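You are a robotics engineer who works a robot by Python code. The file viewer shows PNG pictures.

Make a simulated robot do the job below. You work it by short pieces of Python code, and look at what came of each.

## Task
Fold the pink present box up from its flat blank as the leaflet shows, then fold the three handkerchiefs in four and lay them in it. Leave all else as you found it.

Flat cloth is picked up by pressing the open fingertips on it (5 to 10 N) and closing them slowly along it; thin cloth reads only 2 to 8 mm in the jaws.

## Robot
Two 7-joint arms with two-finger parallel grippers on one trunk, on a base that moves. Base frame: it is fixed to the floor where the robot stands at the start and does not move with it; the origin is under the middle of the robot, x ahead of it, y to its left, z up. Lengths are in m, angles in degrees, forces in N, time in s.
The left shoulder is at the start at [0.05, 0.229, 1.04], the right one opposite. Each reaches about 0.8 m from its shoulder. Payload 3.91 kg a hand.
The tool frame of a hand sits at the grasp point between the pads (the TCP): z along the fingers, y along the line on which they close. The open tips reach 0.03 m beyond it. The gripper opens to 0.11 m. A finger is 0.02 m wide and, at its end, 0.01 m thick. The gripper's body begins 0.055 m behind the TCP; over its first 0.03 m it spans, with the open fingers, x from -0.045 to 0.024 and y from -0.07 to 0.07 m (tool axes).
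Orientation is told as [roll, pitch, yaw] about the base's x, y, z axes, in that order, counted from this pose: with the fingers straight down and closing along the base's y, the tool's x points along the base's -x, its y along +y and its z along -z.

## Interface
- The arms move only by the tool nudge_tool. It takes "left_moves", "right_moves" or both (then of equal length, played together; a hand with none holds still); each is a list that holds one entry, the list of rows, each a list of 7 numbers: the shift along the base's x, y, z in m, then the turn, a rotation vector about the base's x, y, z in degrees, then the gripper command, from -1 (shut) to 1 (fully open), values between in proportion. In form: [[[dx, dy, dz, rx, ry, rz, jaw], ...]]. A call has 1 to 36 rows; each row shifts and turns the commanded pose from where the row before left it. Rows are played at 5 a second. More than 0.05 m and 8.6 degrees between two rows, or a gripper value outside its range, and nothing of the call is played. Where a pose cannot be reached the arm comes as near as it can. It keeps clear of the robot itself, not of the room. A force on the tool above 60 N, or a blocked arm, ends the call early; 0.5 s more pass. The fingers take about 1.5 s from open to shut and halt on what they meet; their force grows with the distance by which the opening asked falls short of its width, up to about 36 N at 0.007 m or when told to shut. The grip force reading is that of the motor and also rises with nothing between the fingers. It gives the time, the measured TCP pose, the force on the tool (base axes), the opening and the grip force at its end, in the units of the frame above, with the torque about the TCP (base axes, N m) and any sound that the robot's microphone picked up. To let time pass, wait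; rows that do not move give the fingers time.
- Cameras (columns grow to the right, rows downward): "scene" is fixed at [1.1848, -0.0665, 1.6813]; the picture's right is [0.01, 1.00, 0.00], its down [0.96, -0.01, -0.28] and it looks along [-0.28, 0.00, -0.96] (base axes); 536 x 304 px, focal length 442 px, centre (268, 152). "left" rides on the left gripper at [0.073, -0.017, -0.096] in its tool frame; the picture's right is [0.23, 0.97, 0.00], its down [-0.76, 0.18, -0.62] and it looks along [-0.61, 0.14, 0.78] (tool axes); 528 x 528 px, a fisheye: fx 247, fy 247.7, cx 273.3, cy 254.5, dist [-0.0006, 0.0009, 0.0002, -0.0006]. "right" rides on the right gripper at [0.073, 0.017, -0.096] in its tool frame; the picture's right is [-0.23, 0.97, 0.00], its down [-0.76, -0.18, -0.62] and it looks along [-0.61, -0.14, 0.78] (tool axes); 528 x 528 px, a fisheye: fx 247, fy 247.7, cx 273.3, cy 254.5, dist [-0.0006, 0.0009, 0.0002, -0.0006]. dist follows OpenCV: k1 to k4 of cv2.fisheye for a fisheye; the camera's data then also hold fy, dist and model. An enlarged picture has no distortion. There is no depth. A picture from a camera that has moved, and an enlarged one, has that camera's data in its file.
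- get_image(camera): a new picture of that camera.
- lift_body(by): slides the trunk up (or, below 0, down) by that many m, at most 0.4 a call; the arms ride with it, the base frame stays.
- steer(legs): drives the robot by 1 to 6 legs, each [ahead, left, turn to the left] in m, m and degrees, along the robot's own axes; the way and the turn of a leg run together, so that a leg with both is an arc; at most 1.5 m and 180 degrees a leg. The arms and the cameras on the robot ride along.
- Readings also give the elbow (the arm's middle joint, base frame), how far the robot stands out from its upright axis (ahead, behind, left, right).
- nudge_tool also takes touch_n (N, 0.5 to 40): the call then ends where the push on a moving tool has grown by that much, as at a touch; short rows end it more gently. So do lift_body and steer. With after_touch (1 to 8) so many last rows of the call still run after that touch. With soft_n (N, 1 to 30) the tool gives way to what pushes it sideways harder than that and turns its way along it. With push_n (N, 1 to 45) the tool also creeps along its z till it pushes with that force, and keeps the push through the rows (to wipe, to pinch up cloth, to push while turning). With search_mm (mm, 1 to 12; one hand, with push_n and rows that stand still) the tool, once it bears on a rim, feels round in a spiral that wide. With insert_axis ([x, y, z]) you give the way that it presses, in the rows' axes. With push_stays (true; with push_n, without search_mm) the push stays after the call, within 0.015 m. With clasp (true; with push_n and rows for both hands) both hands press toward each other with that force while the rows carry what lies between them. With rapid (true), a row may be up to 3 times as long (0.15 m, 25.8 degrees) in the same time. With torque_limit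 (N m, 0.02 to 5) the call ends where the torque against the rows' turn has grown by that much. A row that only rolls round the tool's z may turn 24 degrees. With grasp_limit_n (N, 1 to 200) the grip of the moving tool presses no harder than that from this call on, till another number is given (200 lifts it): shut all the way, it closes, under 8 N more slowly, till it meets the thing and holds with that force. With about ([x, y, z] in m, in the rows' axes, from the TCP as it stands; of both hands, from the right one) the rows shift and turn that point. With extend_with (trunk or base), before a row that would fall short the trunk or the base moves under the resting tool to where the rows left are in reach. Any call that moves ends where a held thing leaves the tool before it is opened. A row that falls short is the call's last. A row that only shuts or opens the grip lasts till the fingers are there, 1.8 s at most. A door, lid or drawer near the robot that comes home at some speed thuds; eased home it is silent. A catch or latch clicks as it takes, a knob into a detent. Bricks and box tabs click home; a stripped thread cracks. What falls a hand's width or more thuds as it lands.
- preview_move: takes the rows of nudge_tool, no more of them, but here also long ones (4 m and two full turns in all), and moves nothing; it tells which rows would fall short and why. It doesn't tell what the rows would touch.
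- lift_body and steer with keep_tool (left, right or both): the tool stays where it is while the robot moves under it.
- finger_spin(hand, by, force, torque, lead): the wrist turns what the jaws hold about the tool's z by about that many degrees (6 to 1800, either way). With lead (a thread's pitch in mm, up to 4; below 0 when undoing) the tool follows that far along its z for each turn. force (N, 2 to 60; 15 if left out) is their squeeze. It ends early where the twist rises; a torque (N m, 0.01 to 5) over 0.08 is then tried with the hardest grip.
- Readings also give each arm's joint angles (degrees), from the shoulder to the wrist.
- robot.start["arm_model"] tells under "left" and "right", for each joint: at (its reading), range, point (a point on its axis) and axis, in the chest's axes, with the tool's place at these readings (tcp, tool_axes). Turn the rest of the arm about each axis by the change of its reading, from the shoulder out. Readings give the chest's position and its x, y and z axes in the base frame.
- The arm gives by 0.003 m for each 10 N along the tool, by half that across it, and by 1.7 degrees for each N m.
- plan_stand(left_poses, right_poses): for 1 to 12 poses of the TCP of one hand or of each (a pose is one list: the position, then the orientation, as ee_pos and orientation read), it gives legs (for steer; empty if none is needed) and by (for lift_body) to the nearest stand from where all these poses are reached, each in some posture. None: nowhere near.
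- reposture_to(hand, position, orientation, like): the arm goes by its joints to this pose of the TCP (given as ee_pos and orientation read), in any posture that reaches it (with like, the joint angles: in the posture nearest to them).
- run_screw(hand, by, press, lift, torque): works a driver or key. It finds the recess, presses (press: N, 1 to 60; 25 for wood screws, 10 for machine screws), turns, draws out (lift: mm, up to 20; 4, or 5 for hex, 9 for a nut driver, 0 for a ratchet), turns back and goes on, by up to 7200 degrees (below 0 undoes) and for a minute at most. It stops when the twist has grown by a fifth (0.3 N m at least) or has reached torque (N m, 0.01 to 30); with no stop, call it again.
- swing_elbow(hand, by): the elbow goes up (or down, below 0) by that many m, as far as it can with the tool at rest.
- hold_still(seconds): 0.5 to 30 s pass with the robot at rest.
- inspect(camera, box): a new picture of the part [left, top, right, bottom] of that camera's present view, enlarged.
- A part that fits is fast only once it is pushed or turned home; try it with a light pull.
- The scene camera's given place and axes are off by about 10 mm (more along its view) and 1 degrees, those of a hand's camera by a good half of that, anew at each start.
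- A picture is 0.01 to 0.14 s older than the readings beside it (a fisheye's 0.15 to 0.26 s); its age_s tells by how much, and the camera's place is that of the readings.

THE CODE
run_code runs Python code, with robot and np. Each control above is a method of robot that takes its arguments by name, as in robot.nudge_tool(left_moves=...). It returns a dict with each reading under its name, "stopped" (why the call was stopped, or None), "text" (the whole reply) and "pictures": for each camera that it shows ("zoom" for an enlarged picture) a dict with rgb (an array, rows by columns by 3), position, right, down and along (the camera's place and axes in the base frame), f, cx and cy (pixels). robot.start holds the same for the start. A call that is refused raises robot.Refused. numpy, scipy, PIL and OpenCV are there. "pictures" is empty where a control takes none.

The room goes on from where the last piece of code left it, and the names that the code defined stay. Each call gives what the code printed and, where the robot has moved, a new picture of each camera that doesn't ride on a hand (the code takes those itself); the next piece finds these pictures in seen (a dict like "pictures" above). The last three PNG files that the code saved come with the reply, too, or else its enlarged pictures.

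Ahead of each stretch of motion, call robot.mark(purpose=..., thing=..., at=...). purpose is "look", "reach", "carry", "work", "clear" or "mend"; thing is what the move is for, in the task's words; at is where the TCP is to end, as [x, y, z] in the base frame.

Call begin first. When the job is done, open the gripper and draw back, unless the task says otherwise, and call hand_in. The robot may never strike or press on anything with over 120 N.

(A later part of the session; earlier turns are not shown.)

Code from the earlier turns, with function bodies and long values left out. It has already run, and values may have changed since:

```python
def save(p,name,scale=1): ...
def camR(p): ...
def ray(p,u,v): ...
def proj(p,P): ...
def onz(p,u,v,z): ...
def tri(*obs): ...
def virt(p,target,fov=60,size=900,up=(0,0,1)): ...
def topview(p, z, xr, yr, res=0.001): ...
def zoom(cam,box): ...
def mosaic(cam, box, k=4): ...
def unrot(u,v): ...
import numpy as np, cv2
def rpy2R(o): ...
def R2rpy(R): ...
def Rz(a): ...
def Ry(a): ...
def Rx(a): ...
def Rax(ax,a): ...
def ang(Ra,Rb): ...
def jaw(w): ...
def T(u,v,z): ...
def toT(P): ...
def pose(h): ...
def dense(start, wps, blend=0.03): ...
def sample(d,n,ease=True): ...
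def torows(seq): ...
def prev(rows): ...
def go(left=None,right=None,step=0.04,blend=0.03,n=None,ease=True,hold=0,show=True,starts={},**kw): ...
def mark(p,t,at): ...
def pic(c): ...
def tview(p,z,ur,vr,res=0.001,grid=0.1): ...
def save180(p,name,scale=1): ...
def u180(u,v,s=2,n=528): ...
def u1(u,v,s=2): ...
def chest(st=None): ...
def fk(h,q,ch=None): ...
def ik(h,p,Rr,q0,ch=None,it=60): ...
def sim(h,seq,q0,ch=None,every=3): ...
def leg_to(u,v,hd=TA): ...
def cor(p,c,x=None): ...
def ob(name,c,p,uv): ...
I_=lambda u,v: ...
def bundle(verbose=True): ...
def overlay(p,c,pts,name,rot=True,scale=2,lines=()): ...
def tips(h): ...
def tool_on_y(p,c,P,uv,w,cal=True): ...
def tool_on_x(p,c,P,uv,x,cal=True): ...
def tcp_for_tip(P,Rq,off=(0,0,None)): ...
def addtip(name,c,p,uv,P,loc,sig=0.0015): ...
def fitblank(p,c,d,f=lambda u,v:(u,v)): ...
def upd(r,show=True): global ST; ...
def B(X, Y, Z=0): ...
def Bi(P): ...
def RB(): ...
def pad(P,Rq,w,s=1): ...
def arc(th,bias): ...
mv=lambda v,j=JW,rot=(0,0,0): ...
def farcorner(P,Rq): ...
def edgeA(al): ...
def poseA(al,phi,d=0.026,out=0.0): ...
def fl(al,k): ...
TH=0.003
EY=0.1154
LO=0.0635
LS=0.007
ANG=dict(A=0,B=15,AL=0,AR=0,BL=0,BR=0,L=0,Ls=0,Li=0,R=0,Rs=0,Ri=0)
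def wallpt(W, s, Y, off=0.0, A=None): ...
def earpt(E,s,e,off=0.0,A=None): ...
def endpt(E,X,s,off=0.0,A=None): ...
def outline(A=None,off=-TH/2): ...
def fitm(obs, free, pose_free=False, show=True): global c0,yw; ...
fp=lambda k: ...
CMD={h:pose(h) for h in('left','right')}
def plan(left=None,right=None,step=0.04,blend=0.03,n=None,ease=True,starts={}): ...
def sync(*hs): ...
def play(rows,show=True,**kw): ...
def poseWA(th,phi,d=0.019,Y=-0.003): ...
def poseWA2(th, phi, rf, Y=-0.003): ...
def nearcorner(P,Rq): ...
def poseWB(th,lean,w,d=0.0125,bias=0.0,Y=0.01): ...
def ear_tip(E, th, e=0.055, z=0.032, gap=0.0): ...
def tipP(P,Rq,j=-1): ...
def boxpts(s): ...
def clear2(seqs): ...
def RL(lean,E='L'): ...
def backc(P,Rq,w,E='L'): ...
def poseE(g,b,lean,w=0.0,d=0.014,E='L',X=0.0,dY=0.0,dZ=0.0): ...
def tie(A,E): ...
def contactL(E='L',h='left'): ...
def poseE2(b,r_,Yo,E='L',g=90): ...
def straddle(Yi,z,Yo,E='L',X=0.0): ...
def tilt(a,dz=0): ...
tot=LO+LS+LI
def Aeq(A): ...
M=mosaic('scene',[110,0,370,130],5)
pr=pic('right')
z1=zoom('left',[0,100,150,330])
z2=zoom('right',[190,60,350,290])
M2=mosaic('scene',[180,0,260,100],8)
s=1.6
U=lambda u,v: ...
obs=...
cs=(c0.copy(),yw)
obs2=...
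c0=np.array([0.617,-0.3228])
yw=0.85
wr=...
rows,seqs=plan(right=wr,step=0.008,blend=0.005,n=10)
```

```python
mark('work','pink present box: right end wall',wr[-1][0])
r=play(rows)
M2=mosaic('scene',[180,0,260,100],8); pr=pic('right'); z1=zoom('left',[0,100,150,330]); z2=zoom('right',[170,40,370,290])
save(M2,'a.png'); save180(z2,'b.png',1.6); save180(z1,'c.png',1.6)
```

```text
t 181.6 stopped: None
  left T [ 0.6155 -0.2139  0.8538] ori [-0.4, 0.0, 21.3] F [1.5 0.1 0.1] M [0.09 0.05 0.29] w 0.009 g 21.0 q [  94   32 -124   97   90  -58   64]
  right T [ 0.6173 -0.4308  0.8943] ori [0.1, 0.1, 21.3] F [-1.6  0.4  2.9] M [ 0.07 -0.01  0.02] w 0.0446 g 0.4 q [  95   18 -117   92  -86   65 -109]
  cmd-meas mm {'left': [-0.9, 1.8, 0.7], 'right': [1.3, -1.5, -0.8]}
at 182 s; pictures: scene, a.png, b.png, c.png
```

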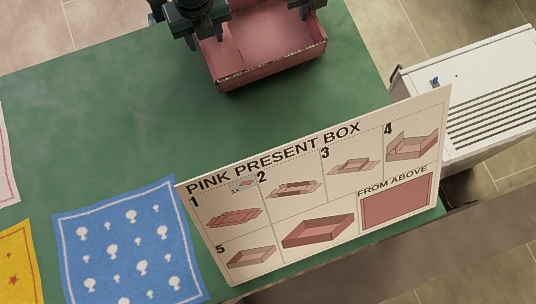

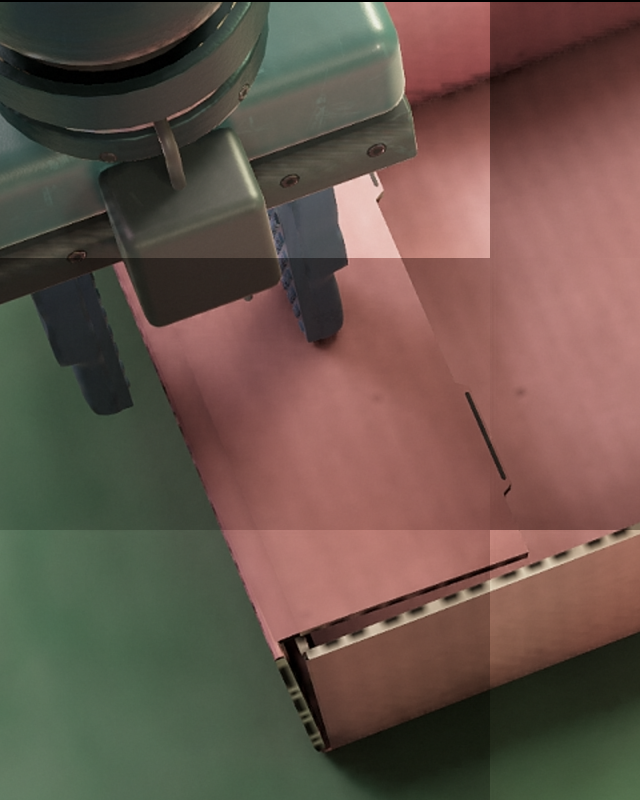

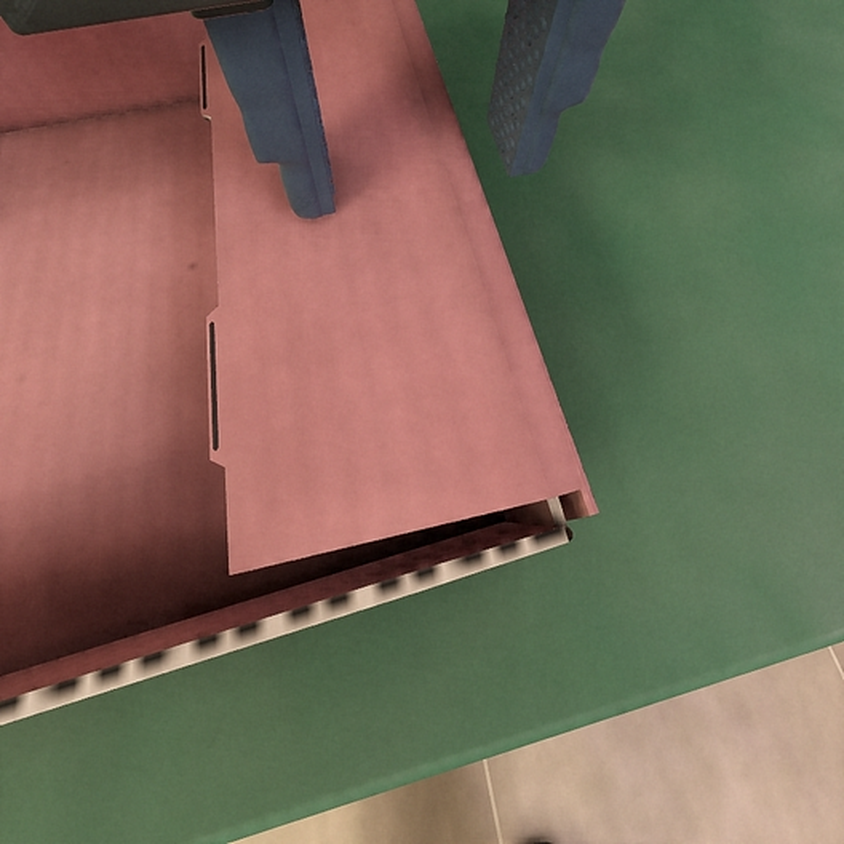

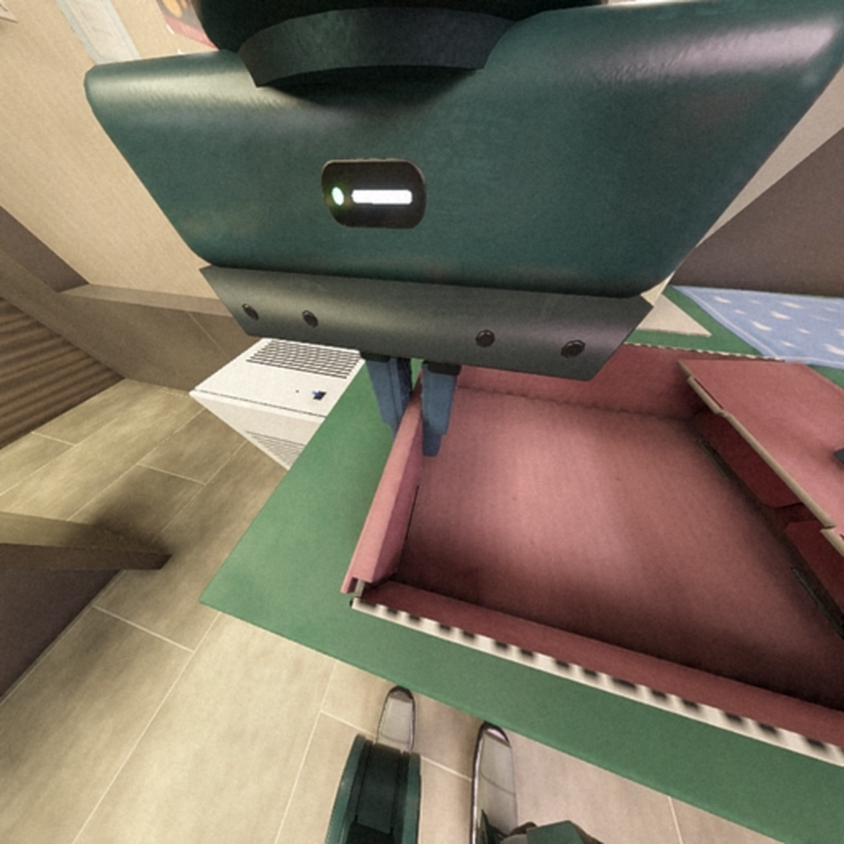

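```python
wr=[straddle(*a,'R') for a in [(0.0875,0.053,0.129),(0.090,0.042,0.125),(0.0945,0.033,0.1225),(0.100,0.028,0.1215),(0.104,0.026,0.1205)]]
rows,seqs=plan(right=wr,step=0.005,blend=0.003,n=9,ease=False)
print(np.round([[*(np.array(x[:3])@RB()),x[6]] for x in rows['right']],4))
mark('work','pink present box: right inner wall',wr[-1][0])
r=play(rows,touch_n=15)
M2=mosaic('scene',[180,0,260,100],8); pr=pic('right'); z1=zoom('left',[0,100,150,330]); z2=zoom('right',[170,40,370,290])
save(M2,'a.png'); save180(z2,'b.png',1.6); save180(z1,'c.png',1.6)
```

```text
[[-0.      0.0006 -0.004  -0.2042]
 [-0.      0.0006 -0.004  -0.2449]
 [-0.      0.0003 -0.004  -0.2879]
 [-0.      0.0003 -0.004  -0.3309]
 [ 0.      0.0001 -0.004  -0.3772]
 [-0.     -0.0004 -0.004  -0.4337]
 [-0.     -0.0005 -0.004  -0.4907]
 [ 0.     -0.0015 -0.0037 -0.5764]
 [-0.     -0.0021 -0.0034 -0.7   ]]
t 184.3 stopped: stopped in row 9 (right hand): the force on the tool changed by as much as was asked; the commanded pose now lies on the row's line, as far along as the tool got
  left T [ 0.6153 -0.2131  0.8537] ori [-0.3, 0.0, 21.5] F [-1.5  1.8  2.4] M [0.03 0.03 0.1 ] w 0.009 g 20.5 q [  94   32 -124   97   90  -58   64]
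  right T [ 0.6186 -0.4314  0.8656] ori [0.7, -0.2, 21.5] F [-0.2 -1.4  2.2] M [ 0.3  -0.12 -0.03] w 0.0198 g 14.6 q [  91   18 -118   90  -88   62 -110]
  cmd-meas mm {'left': [0.0, 0.0, 0.0], 'right': [0.0, 0.0, 0.0]}
at 184 s; pictures: scene, a.png, b.png, c.png
```

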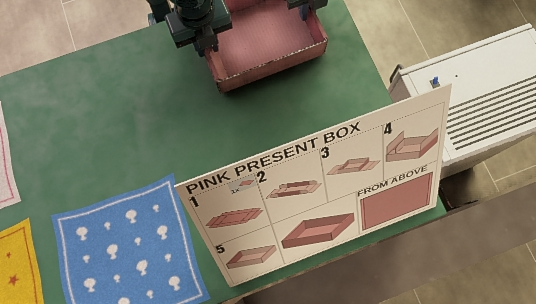

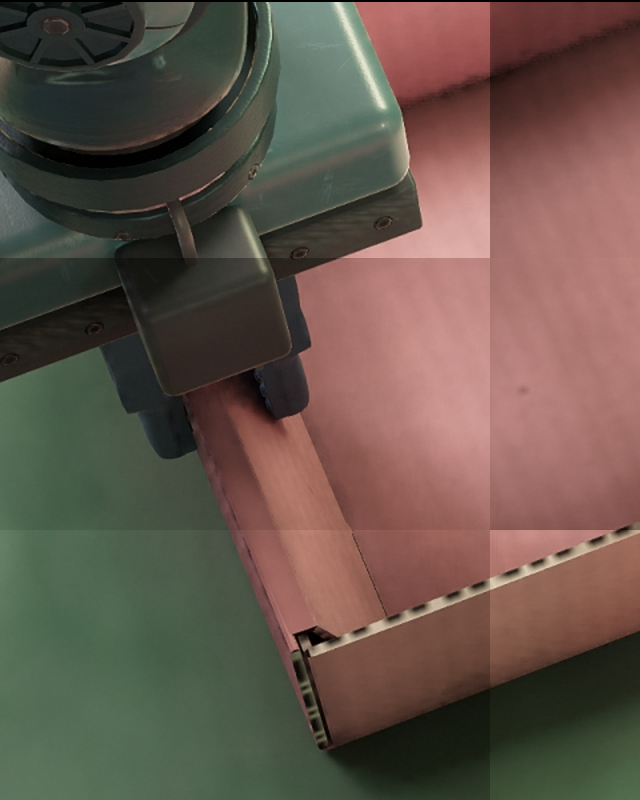

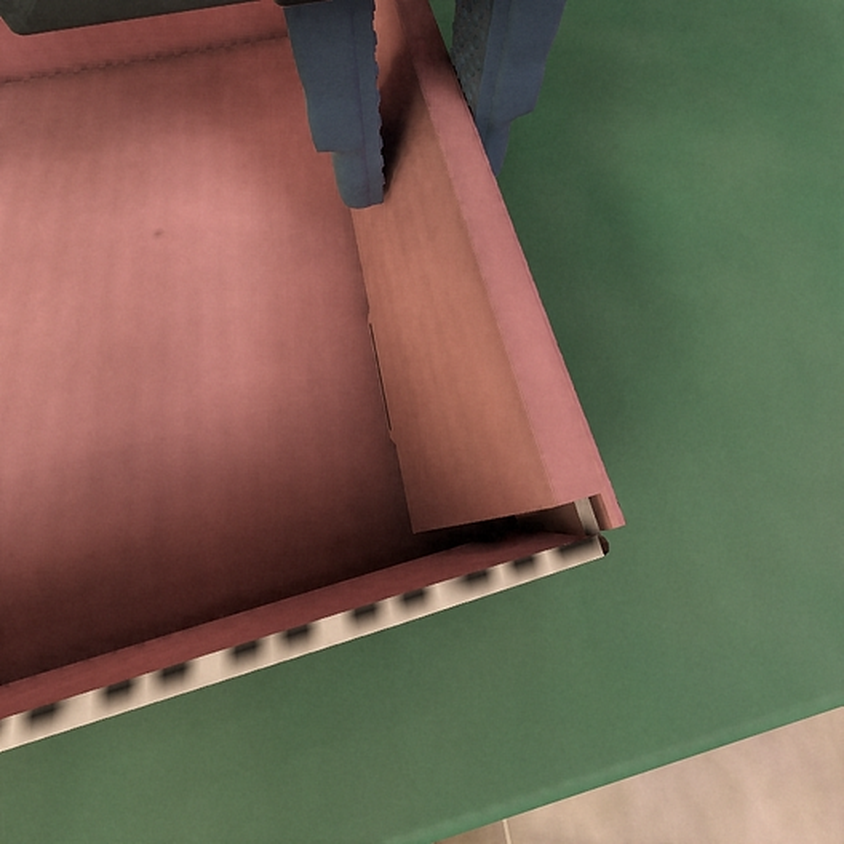

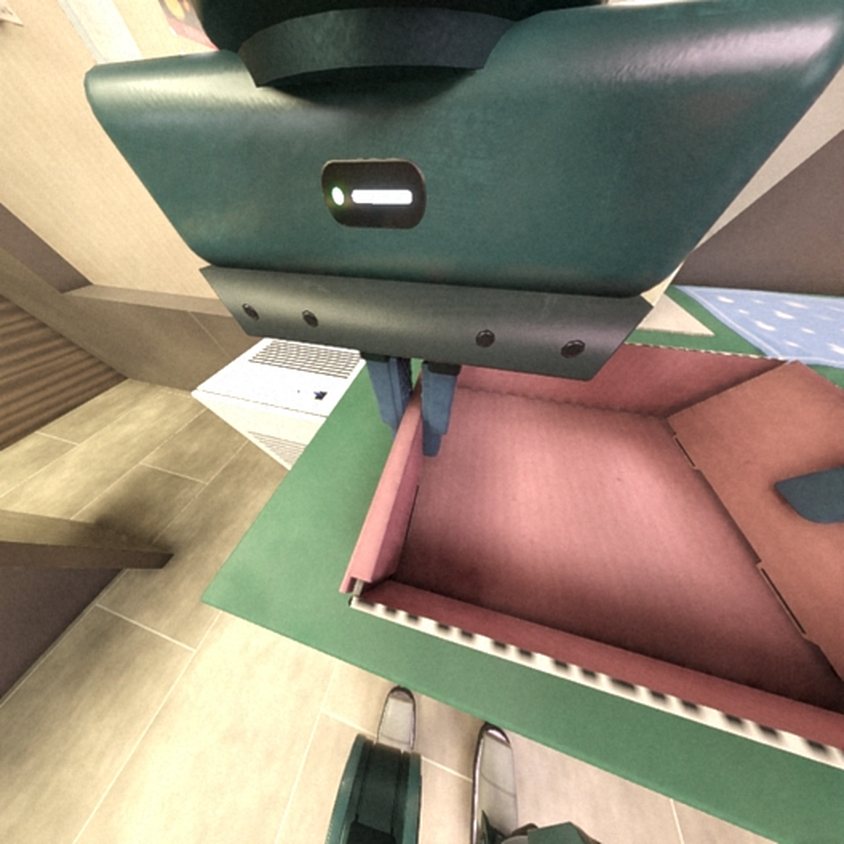

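```python
print(Bi(pose('right')[0]))
rows={'right':[mv((0,-0.0015,0.0),jaw(0.016),(-0.3,0,0)),mv((0,-0.0015,0.0),jaw(0.013),(-0.3,0,0)),mv((0,-0.0015,0),jaw(0.009)),mv((0,0,0),-1),mv((0,0,0),-1)]}
mark('work','pink present box: right inner wall',B(0,-0.113,0.058))
r=play(rows,grasp_limit_n=20)
M2=mosaic('scene',[180,0,260,100],8); pr=pic('right'); z1=zoom('left',[0,100,150,330]); z2=zoom('right',[170,40,370,290])
save(M2,'a.png'); save180(z2,'b.png',1.6); save180(z1,'c.png',1.6)
```

```text
[ 0.     -0.1086  0.0581]
t 185.4 stopped: None
  left T [ 0.6158 -0.2145  0.8534] ori [-0.4, 0.0, 21.3] F [-0.7 -2.4  2. ] M [0.03 0.02 0.02] w 0.009 g 20.7 q [  94   32 -124   96   90  -58   64]
  right T [ 0.6175 -0.4329  0.8658] ori [0.5, -0.2, 21.2] F [-0.2  3.7  2.4] M [ 0.66 -0.08 -0.04] w 0.0193 g 19.7 q [  92   18 -118   90  -88   62 -109]
  cmd-meas mm {'left': [-0.6, 1.4, 0.3], 'right': [1.3, -3.0, -0.2]}
at 185 s; pictures: scene, a.png, b.png, c.png
```

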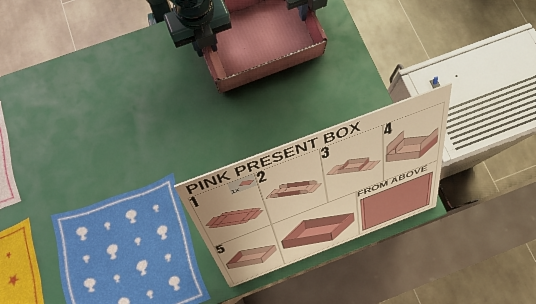

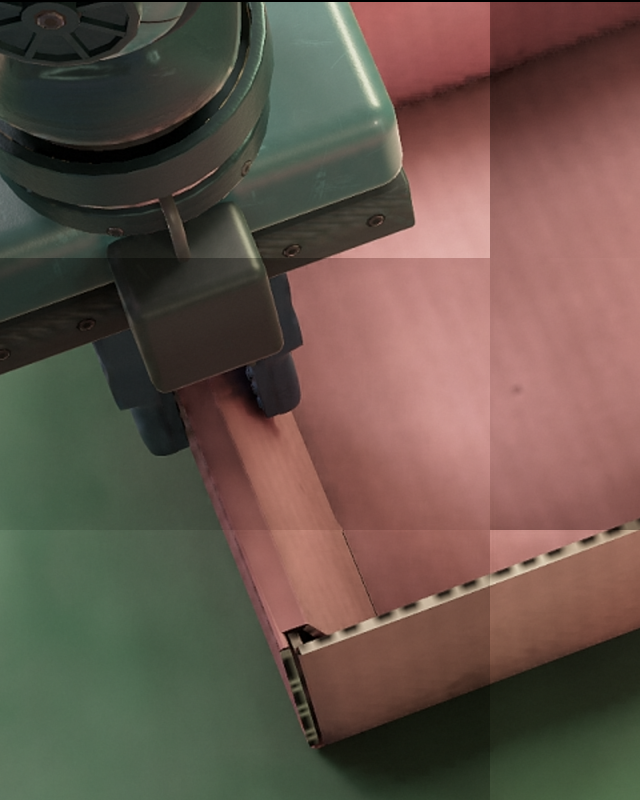

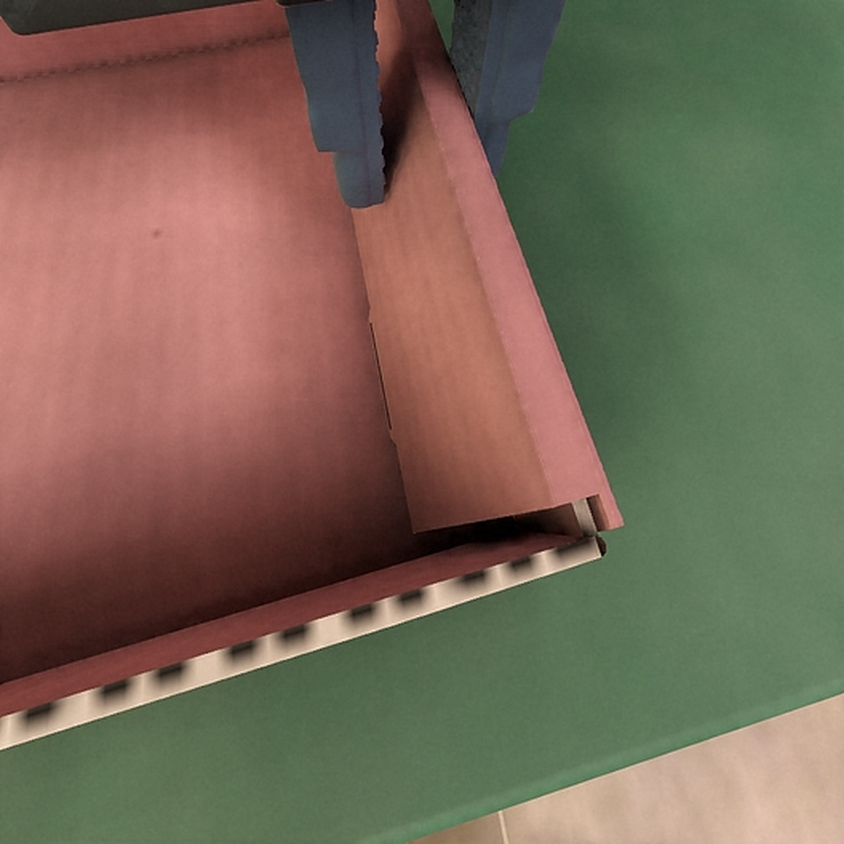

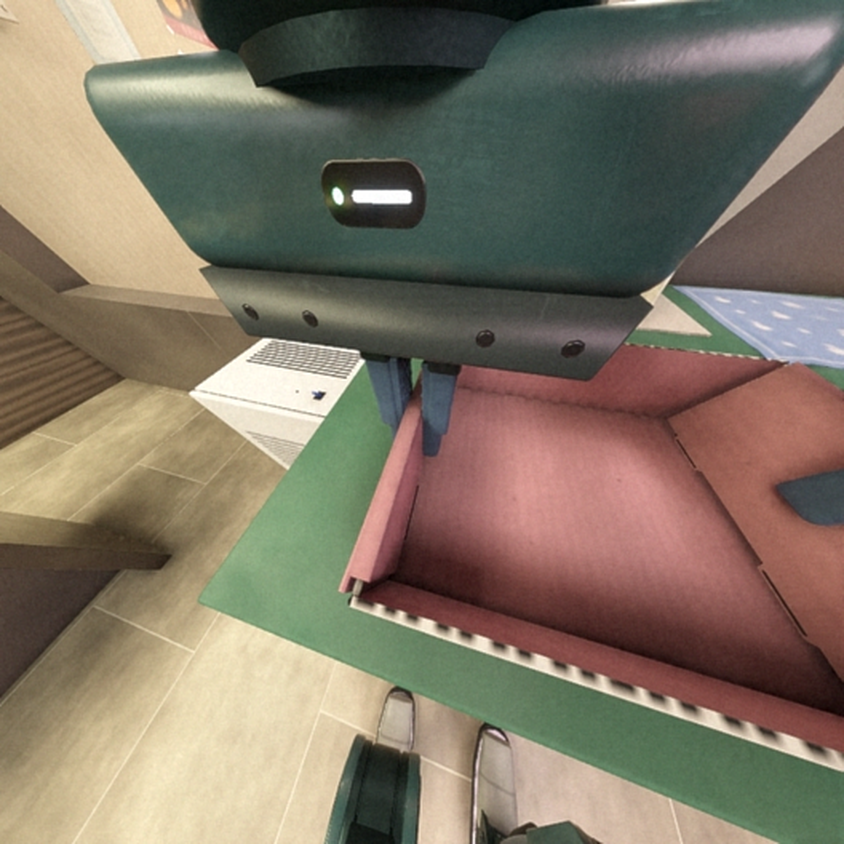

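```python
z3=zoom('right',[200,100,310,210]); save180(z3,'a.png',1.8)
z4=zoom('left',[20,110,110,330]); save180(z4,'b.png',1.8)
z5=zoom('left',[10,200,70,280]); save180(z5,'c.png',1.8)
```

```text
at 185 s; pictures: a.png, b.png, c.png
```

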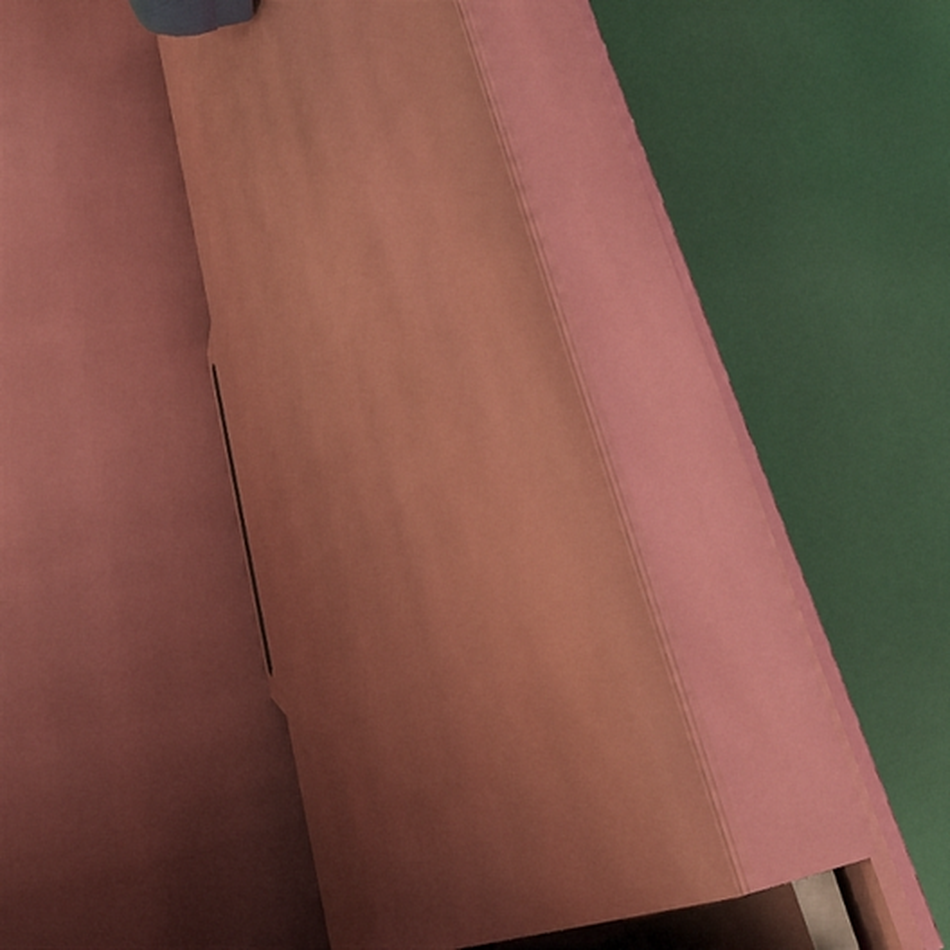

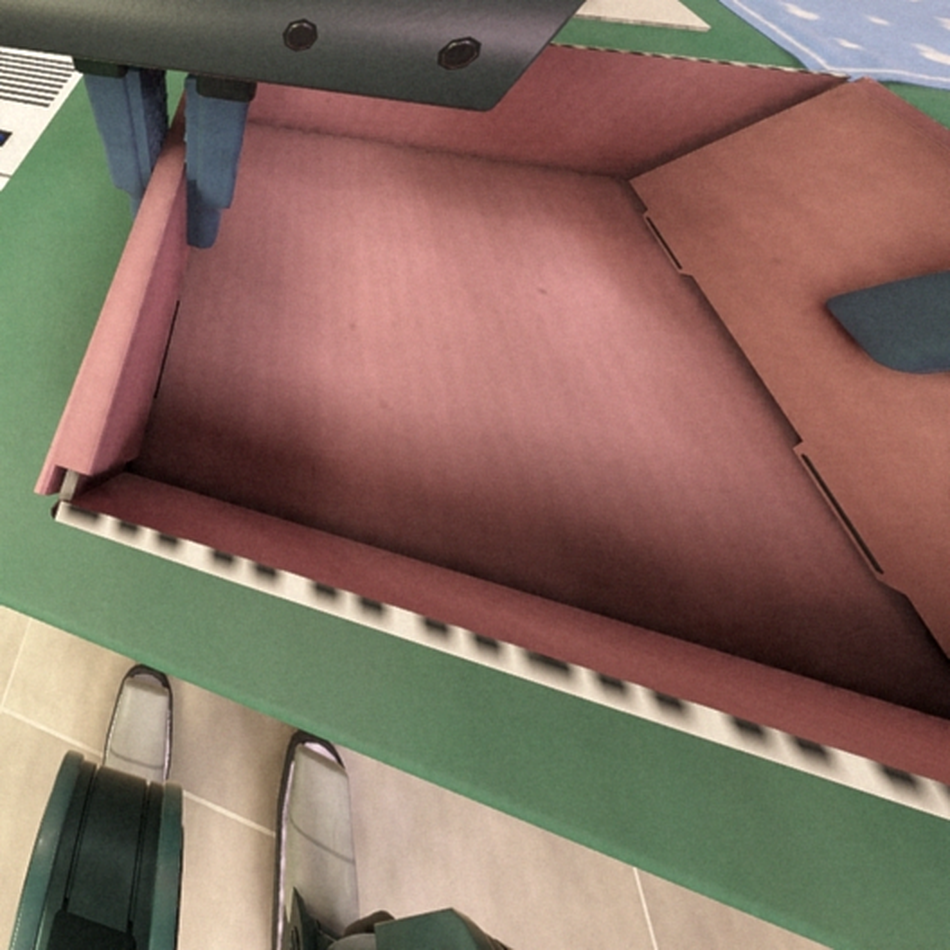

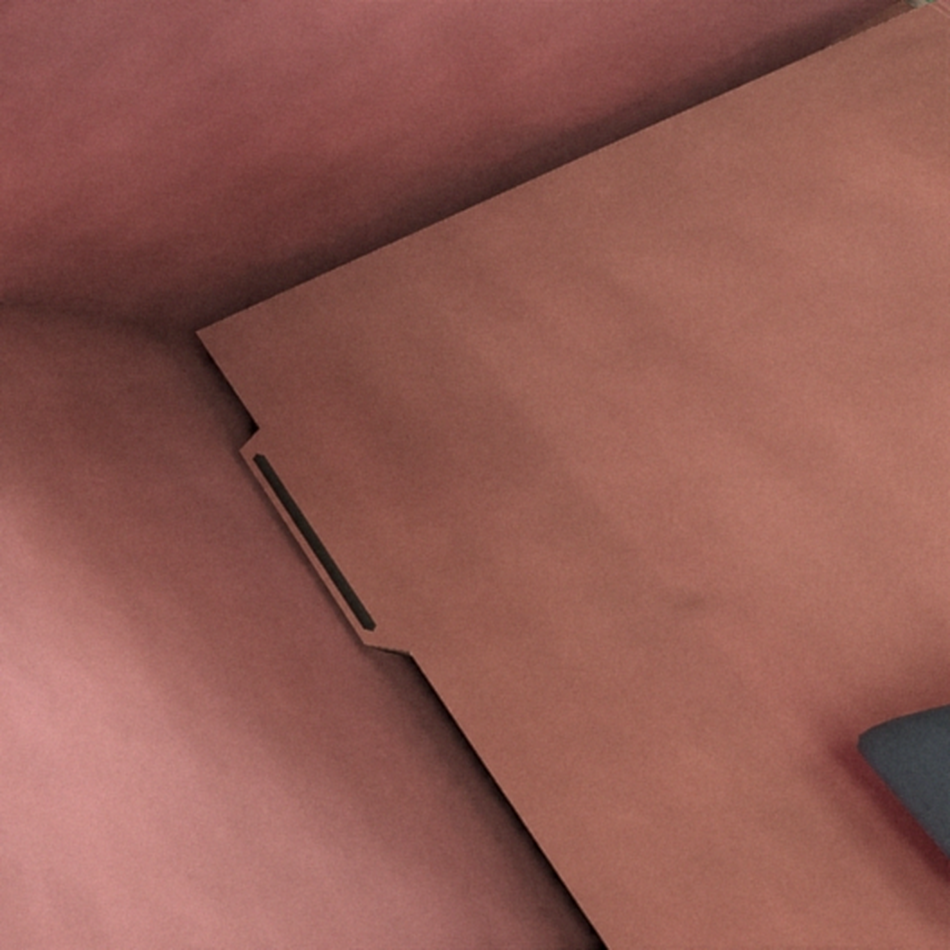

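```python
print(Bi(pose('right')[0]),Bi(CMD['right'][0]))
wr=[straddle(*a,'R') for a in [(0.0985,0.0325,0.1225),(0.0958,0.026,0.1225),(0.0935,0.020,0.1225),(0.0922,0.015,0.1225)]]
rows={'right':torows([(*CMD['right'],-1)]+[wr[0]]+wr)}
print(np.round([[*(np.array(x[:3])@RB()),*x[3:]] for x in rows['right']],4))
mark('work','pink present box: right inner wall',wr[-1][0])
r=play(rows,touch_n=16)
if not r['stopped']:
    wr=[straddle(*a,'R') for a in [(0.096,0.015,0.121),(0.100,0.0155,0.120),(0.104,0.016,0.1195),(0.108,0.016,0.119)]]
    wr+=[(wr[-1][0],wr[-1][1],-1)]*2
    r=play({'right':torows([(*CMD['right'],-1)]+wr)},grasp_limit_n=22)
M2=mosaic('scene',[180,0,260,100],8); z4=zoom('left',[20,110,110,330]); z2=zoom('right',[170,40,370,290])
save(M2,'a.png'); save180(z2,'b.png',1.6); save180(z4,'c.png',1.6)
```

```text
[-0.0012 -0.1101  0.0583] [ 0.     -0.1131  0.0581]
[[-0.      0.0026 -0.0006 -0.1646  0.1465 -0.3522 -0.5636]
 [ 0.      0.      0.      0.      0.      0.     -0.5636]
 [-0.      0.0014 -0.0065  0.      0.      0.     -0.5145]
 [ 0.      0.0011 -0.006   0.      0.      0.     -0.4727]
 [-0.      0.0007 -0.005   0.      0.      0.     -0.4491]]
t 186.9 stopped: None
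  left T [ 0.616  -0.2137  0.8537] ori [-0.4, 0.0, 21.3] F [ 0.1 -2.   2.4] M [0.   0.04 0.01] w 0.009 g 20.9 q [  94   32 -124   96   90  -58   64]
  right T [ 0.6171 -0.4289  0.8474] ori [-0.6, 0.3, 20.8] F [-0.2  1.   3.1] M [ 0.05 -0.07  0.04] w 0.0292 g 1.5 q [  89   16 -119   87  -89   62 -109]
  cmd-meas mm {'left': [-0.7, 0.6, 0.0], 'right': [1.5, -1.2, 0.1]}
t 188.2 stopped: None
  left T [ 0.616  -0.2141  0.8537] ori [-0.4, 0.0, 21.4] F [ 0.3 -2.6  2.3] M [ 0.03 -0.    0.07] w 0.009 g 21.0 q [  94   32 -124   96   90  -58   64]
  right T [ 0.6177 -0.4327  0.8481] ori [0.5, 0.1, 21.1] F [-1.1  3.3  1.8] M [0.48 0.03 0.03] w 0.0191 g 13.7 q [  89   17 -118   88  -89   61 -110]
  cmd-meas mm {'left': [-0.7, 1.0, 0.0], 'right': [1.0, -3.6, 0.4]}
at 188 s; pictures: scene, a.png, b.png, c.png
```

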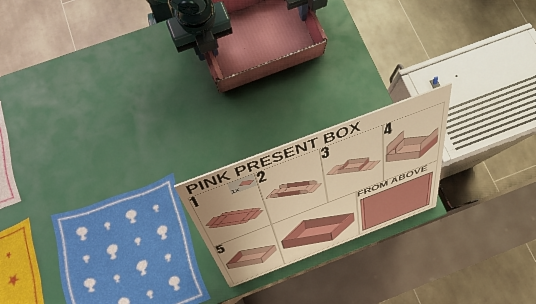

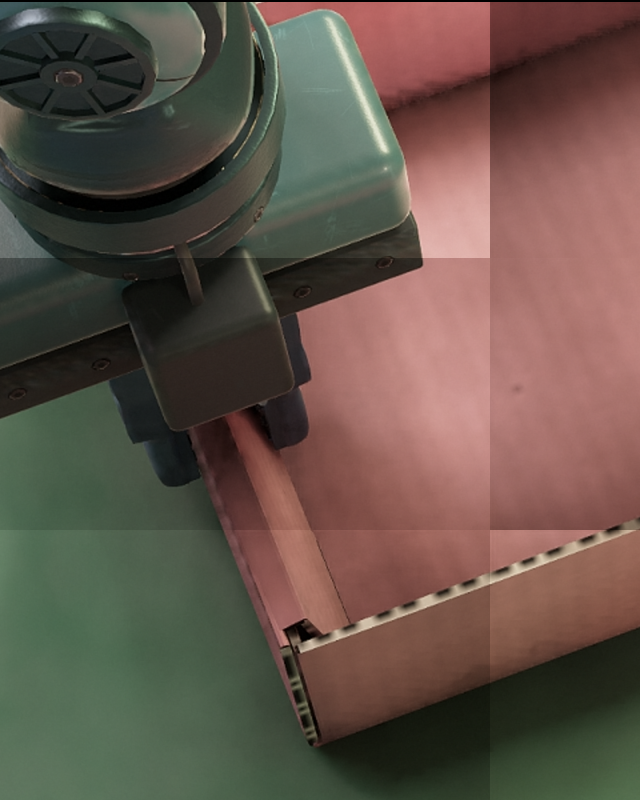

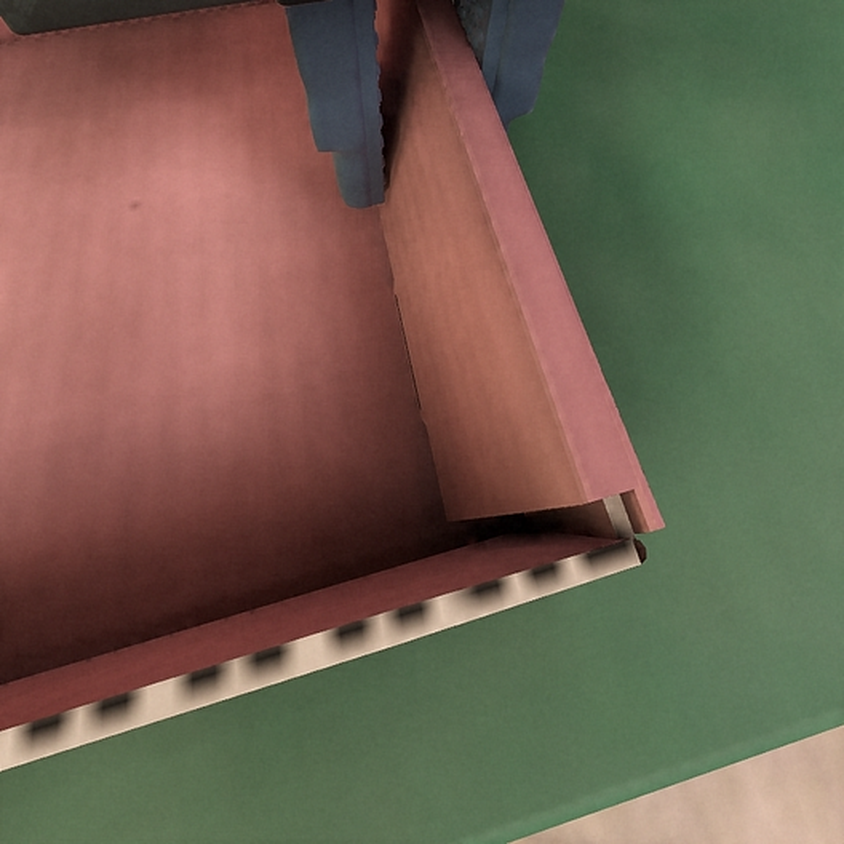

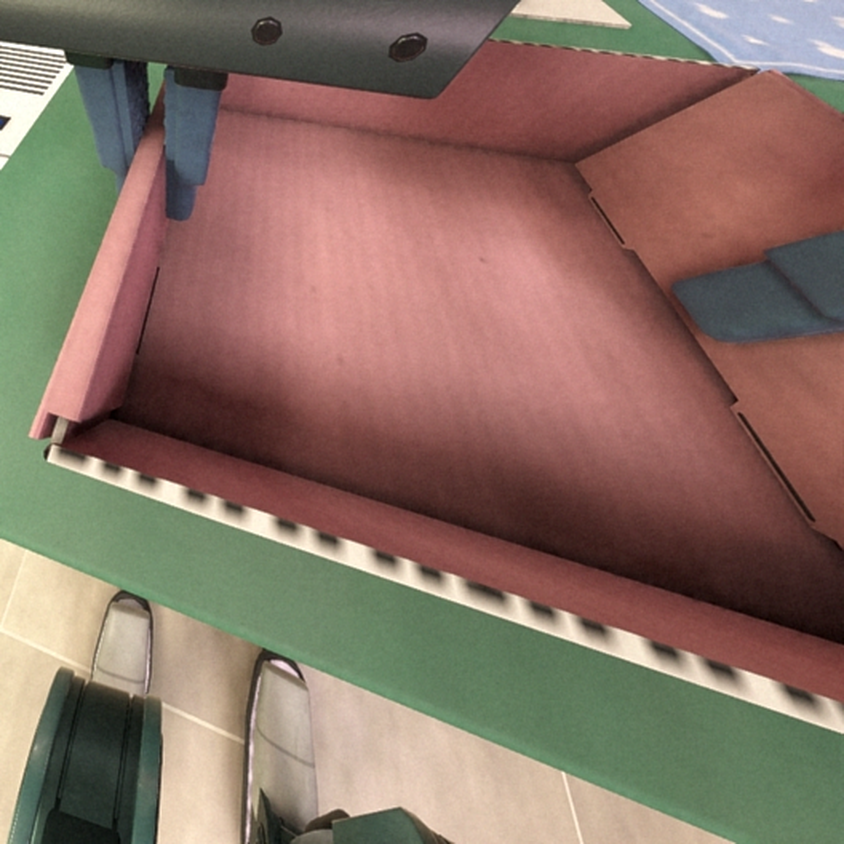

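```python
r=upd(robot.hold_still(seconds=0.6))
z4=zoom('left',[20,110,110,330]); z2=zoom('right',[170,40,370,290])
save180(z2,'b.png',1.6); save180(z4,'c.png',1.6)
```

```text
t 188.9 stopped: None
  left T [ 0.616  -0.214   0.8537] ori [-0.3, 0.0, 21.3] F [-0.  -2.3  2.9] M [ 0.09 -0.11  0.03] w 0.009 g 21.0 q [  94   32 -124   96   90  -58   64]
  right T [ 0.6176 -0.4349  0.848 ] ori [0.4, 0.1, 20.9] F [-0.8  2.4  2.1] M [0.53 0.07 0.16] w 0.015 g 14.6 q [  89   17 -119   88  -90   61 -109]
at 189 s; pictures: scene, b.png, c.png
```

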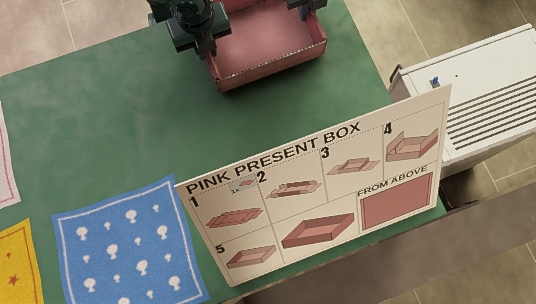

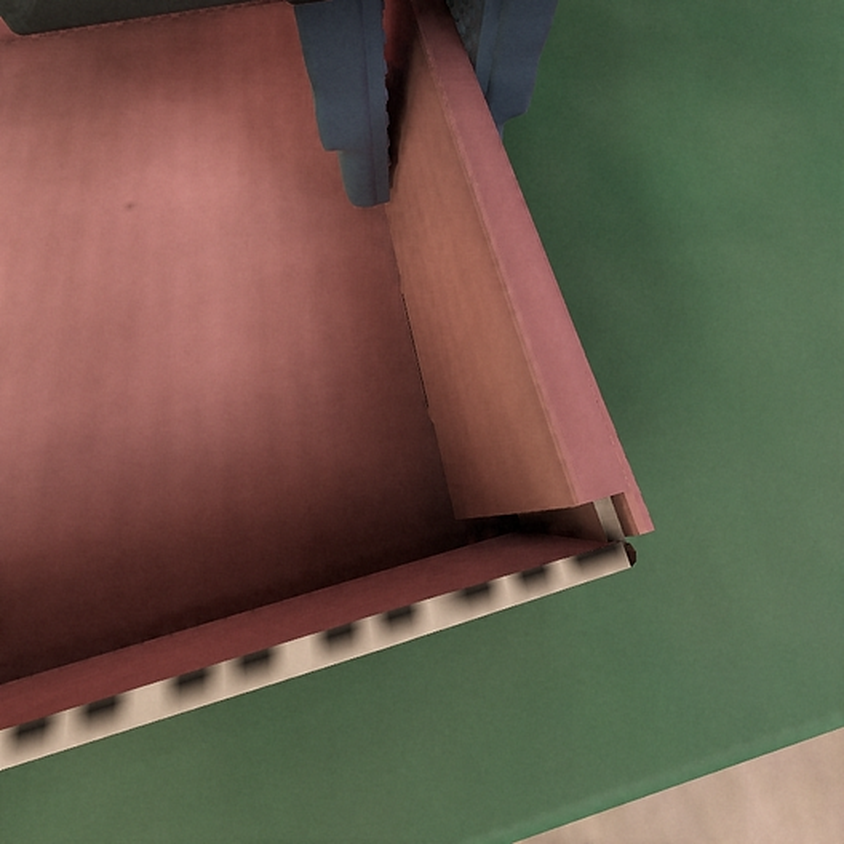

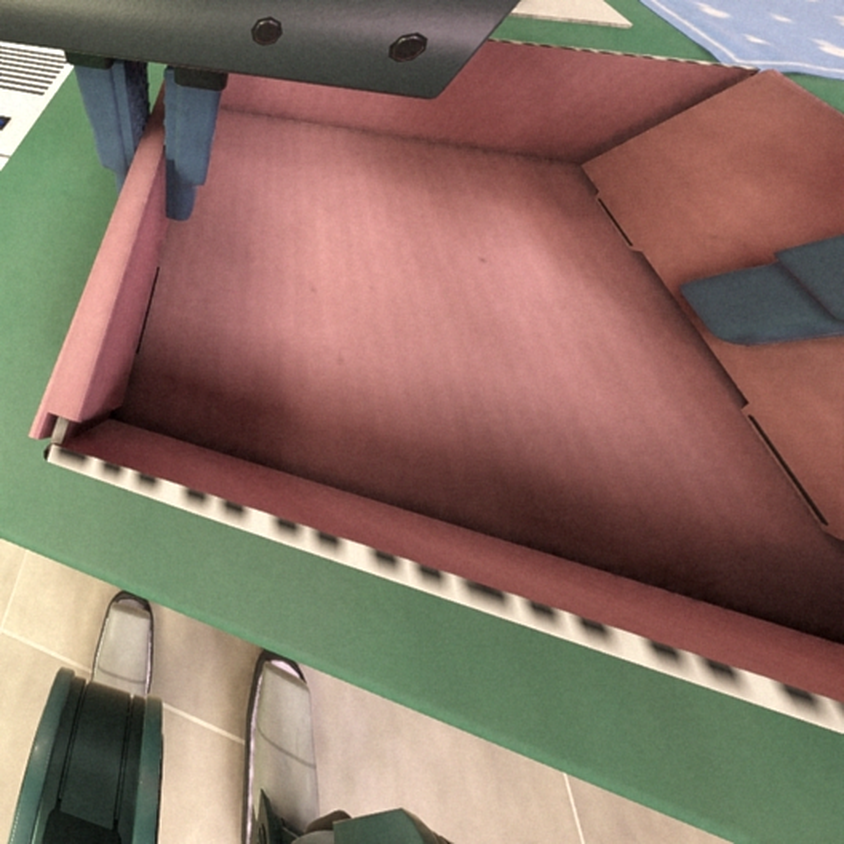

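```python
r=upd(robot.hold_still(seconds=1.2))
z4=zoom('left',[20,110,110,330]); z2=zoom('right',[170,40,370,290])
save180(z2,'b.png',1.6); save180(z4,'c.png',1.6)
```

```text
t 190.4 stopped: None
  left T [ 0.6161 -0.2127  0.8536] ori [-0.3, 0.0, 21.4] F [0.4 0.8 2.6] M [0.02 0.   0.05] w 0.009 g 21.7 q [  94   32 -124   96   90  -58   64]
  right T [ 0.6177 -0.4364  0.8477] ori [-0.2, 0.1, 21.0] F [-1.8 -2.2  3.5] M [ 0.34 -0.12  0.05] w 0.0087 g 23.0 q [  89   17 -119   88  -90   61 -109]
at 190 s; pictures: scene, b.png, c.png
```

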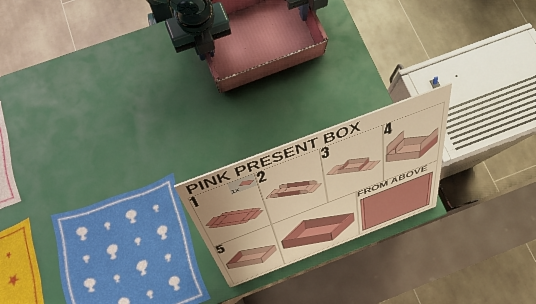

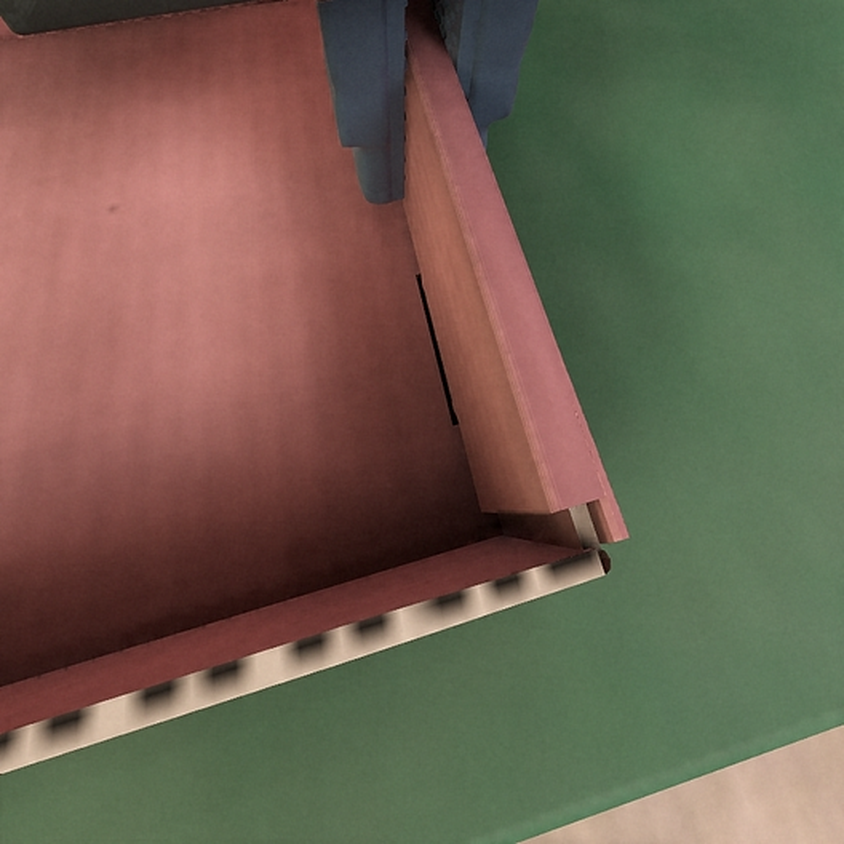

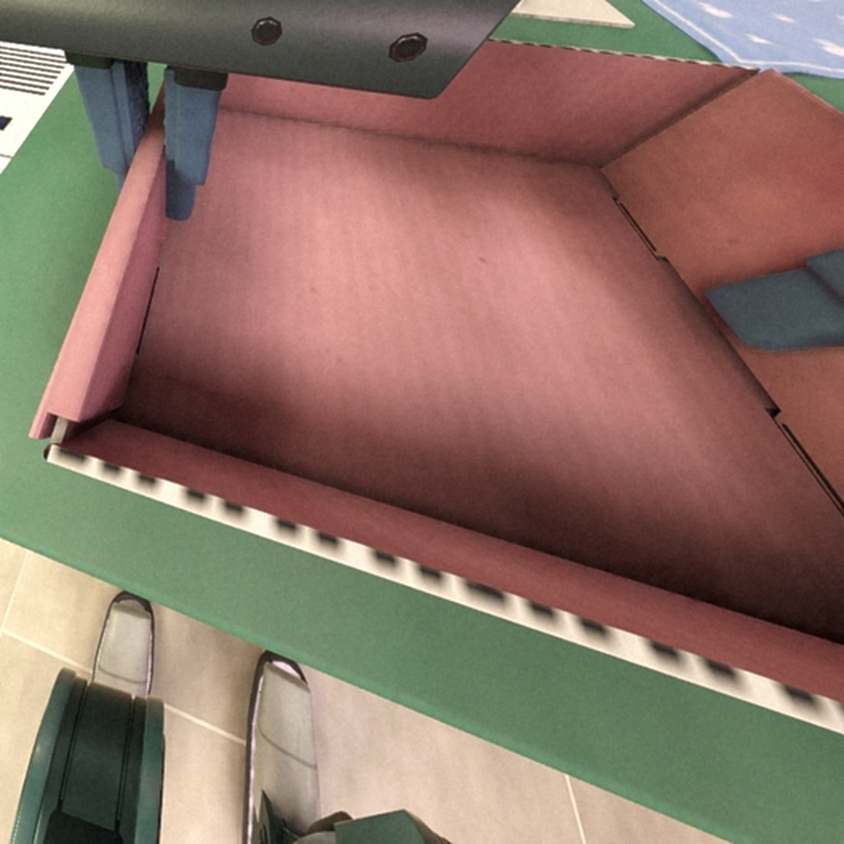

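```python
mark('work','pink present box: right inner wall',B(0,-0.1125,0.041))
r=play({'right':[mv((0,0.0003,0),jaw(0.015)),mv((0,0.0003,0),jaw(0.02))]})
z4=zoom('left',[20,110,110,330]); z2=zoom('right',[170,40,370,290])
save180(z2,'b.png',1.6); save180(z4,'c.png',1.6)
```

```text
t 191.6 stopped: None
  left T [ 0.6161 -0.2129  0.8536] ori [-0.3, 0.0, 21.4] F [-0.4  0.5  2.9] M [ 0.01 -0.03  0.02] w 0.009 g 21.0 q [  94   32 -124   97   90  -58   64]
  right T [ 0.6175 -0.4341  0.8468] ori [-0.6, 0.4, 21.0] F [-0.2  0.2  0. ] M [-0.03 -0.02  0.  ] w 0.02 g 0.0 q [  89   16 -119   88  -89   62 -109]
  cmd-meas mm {'left': [-0.8, -0.2, 0.1], 'right': [1.1, -1.6, 1.7]}
at 192 s; pictures: scene, b.png, c.png
```

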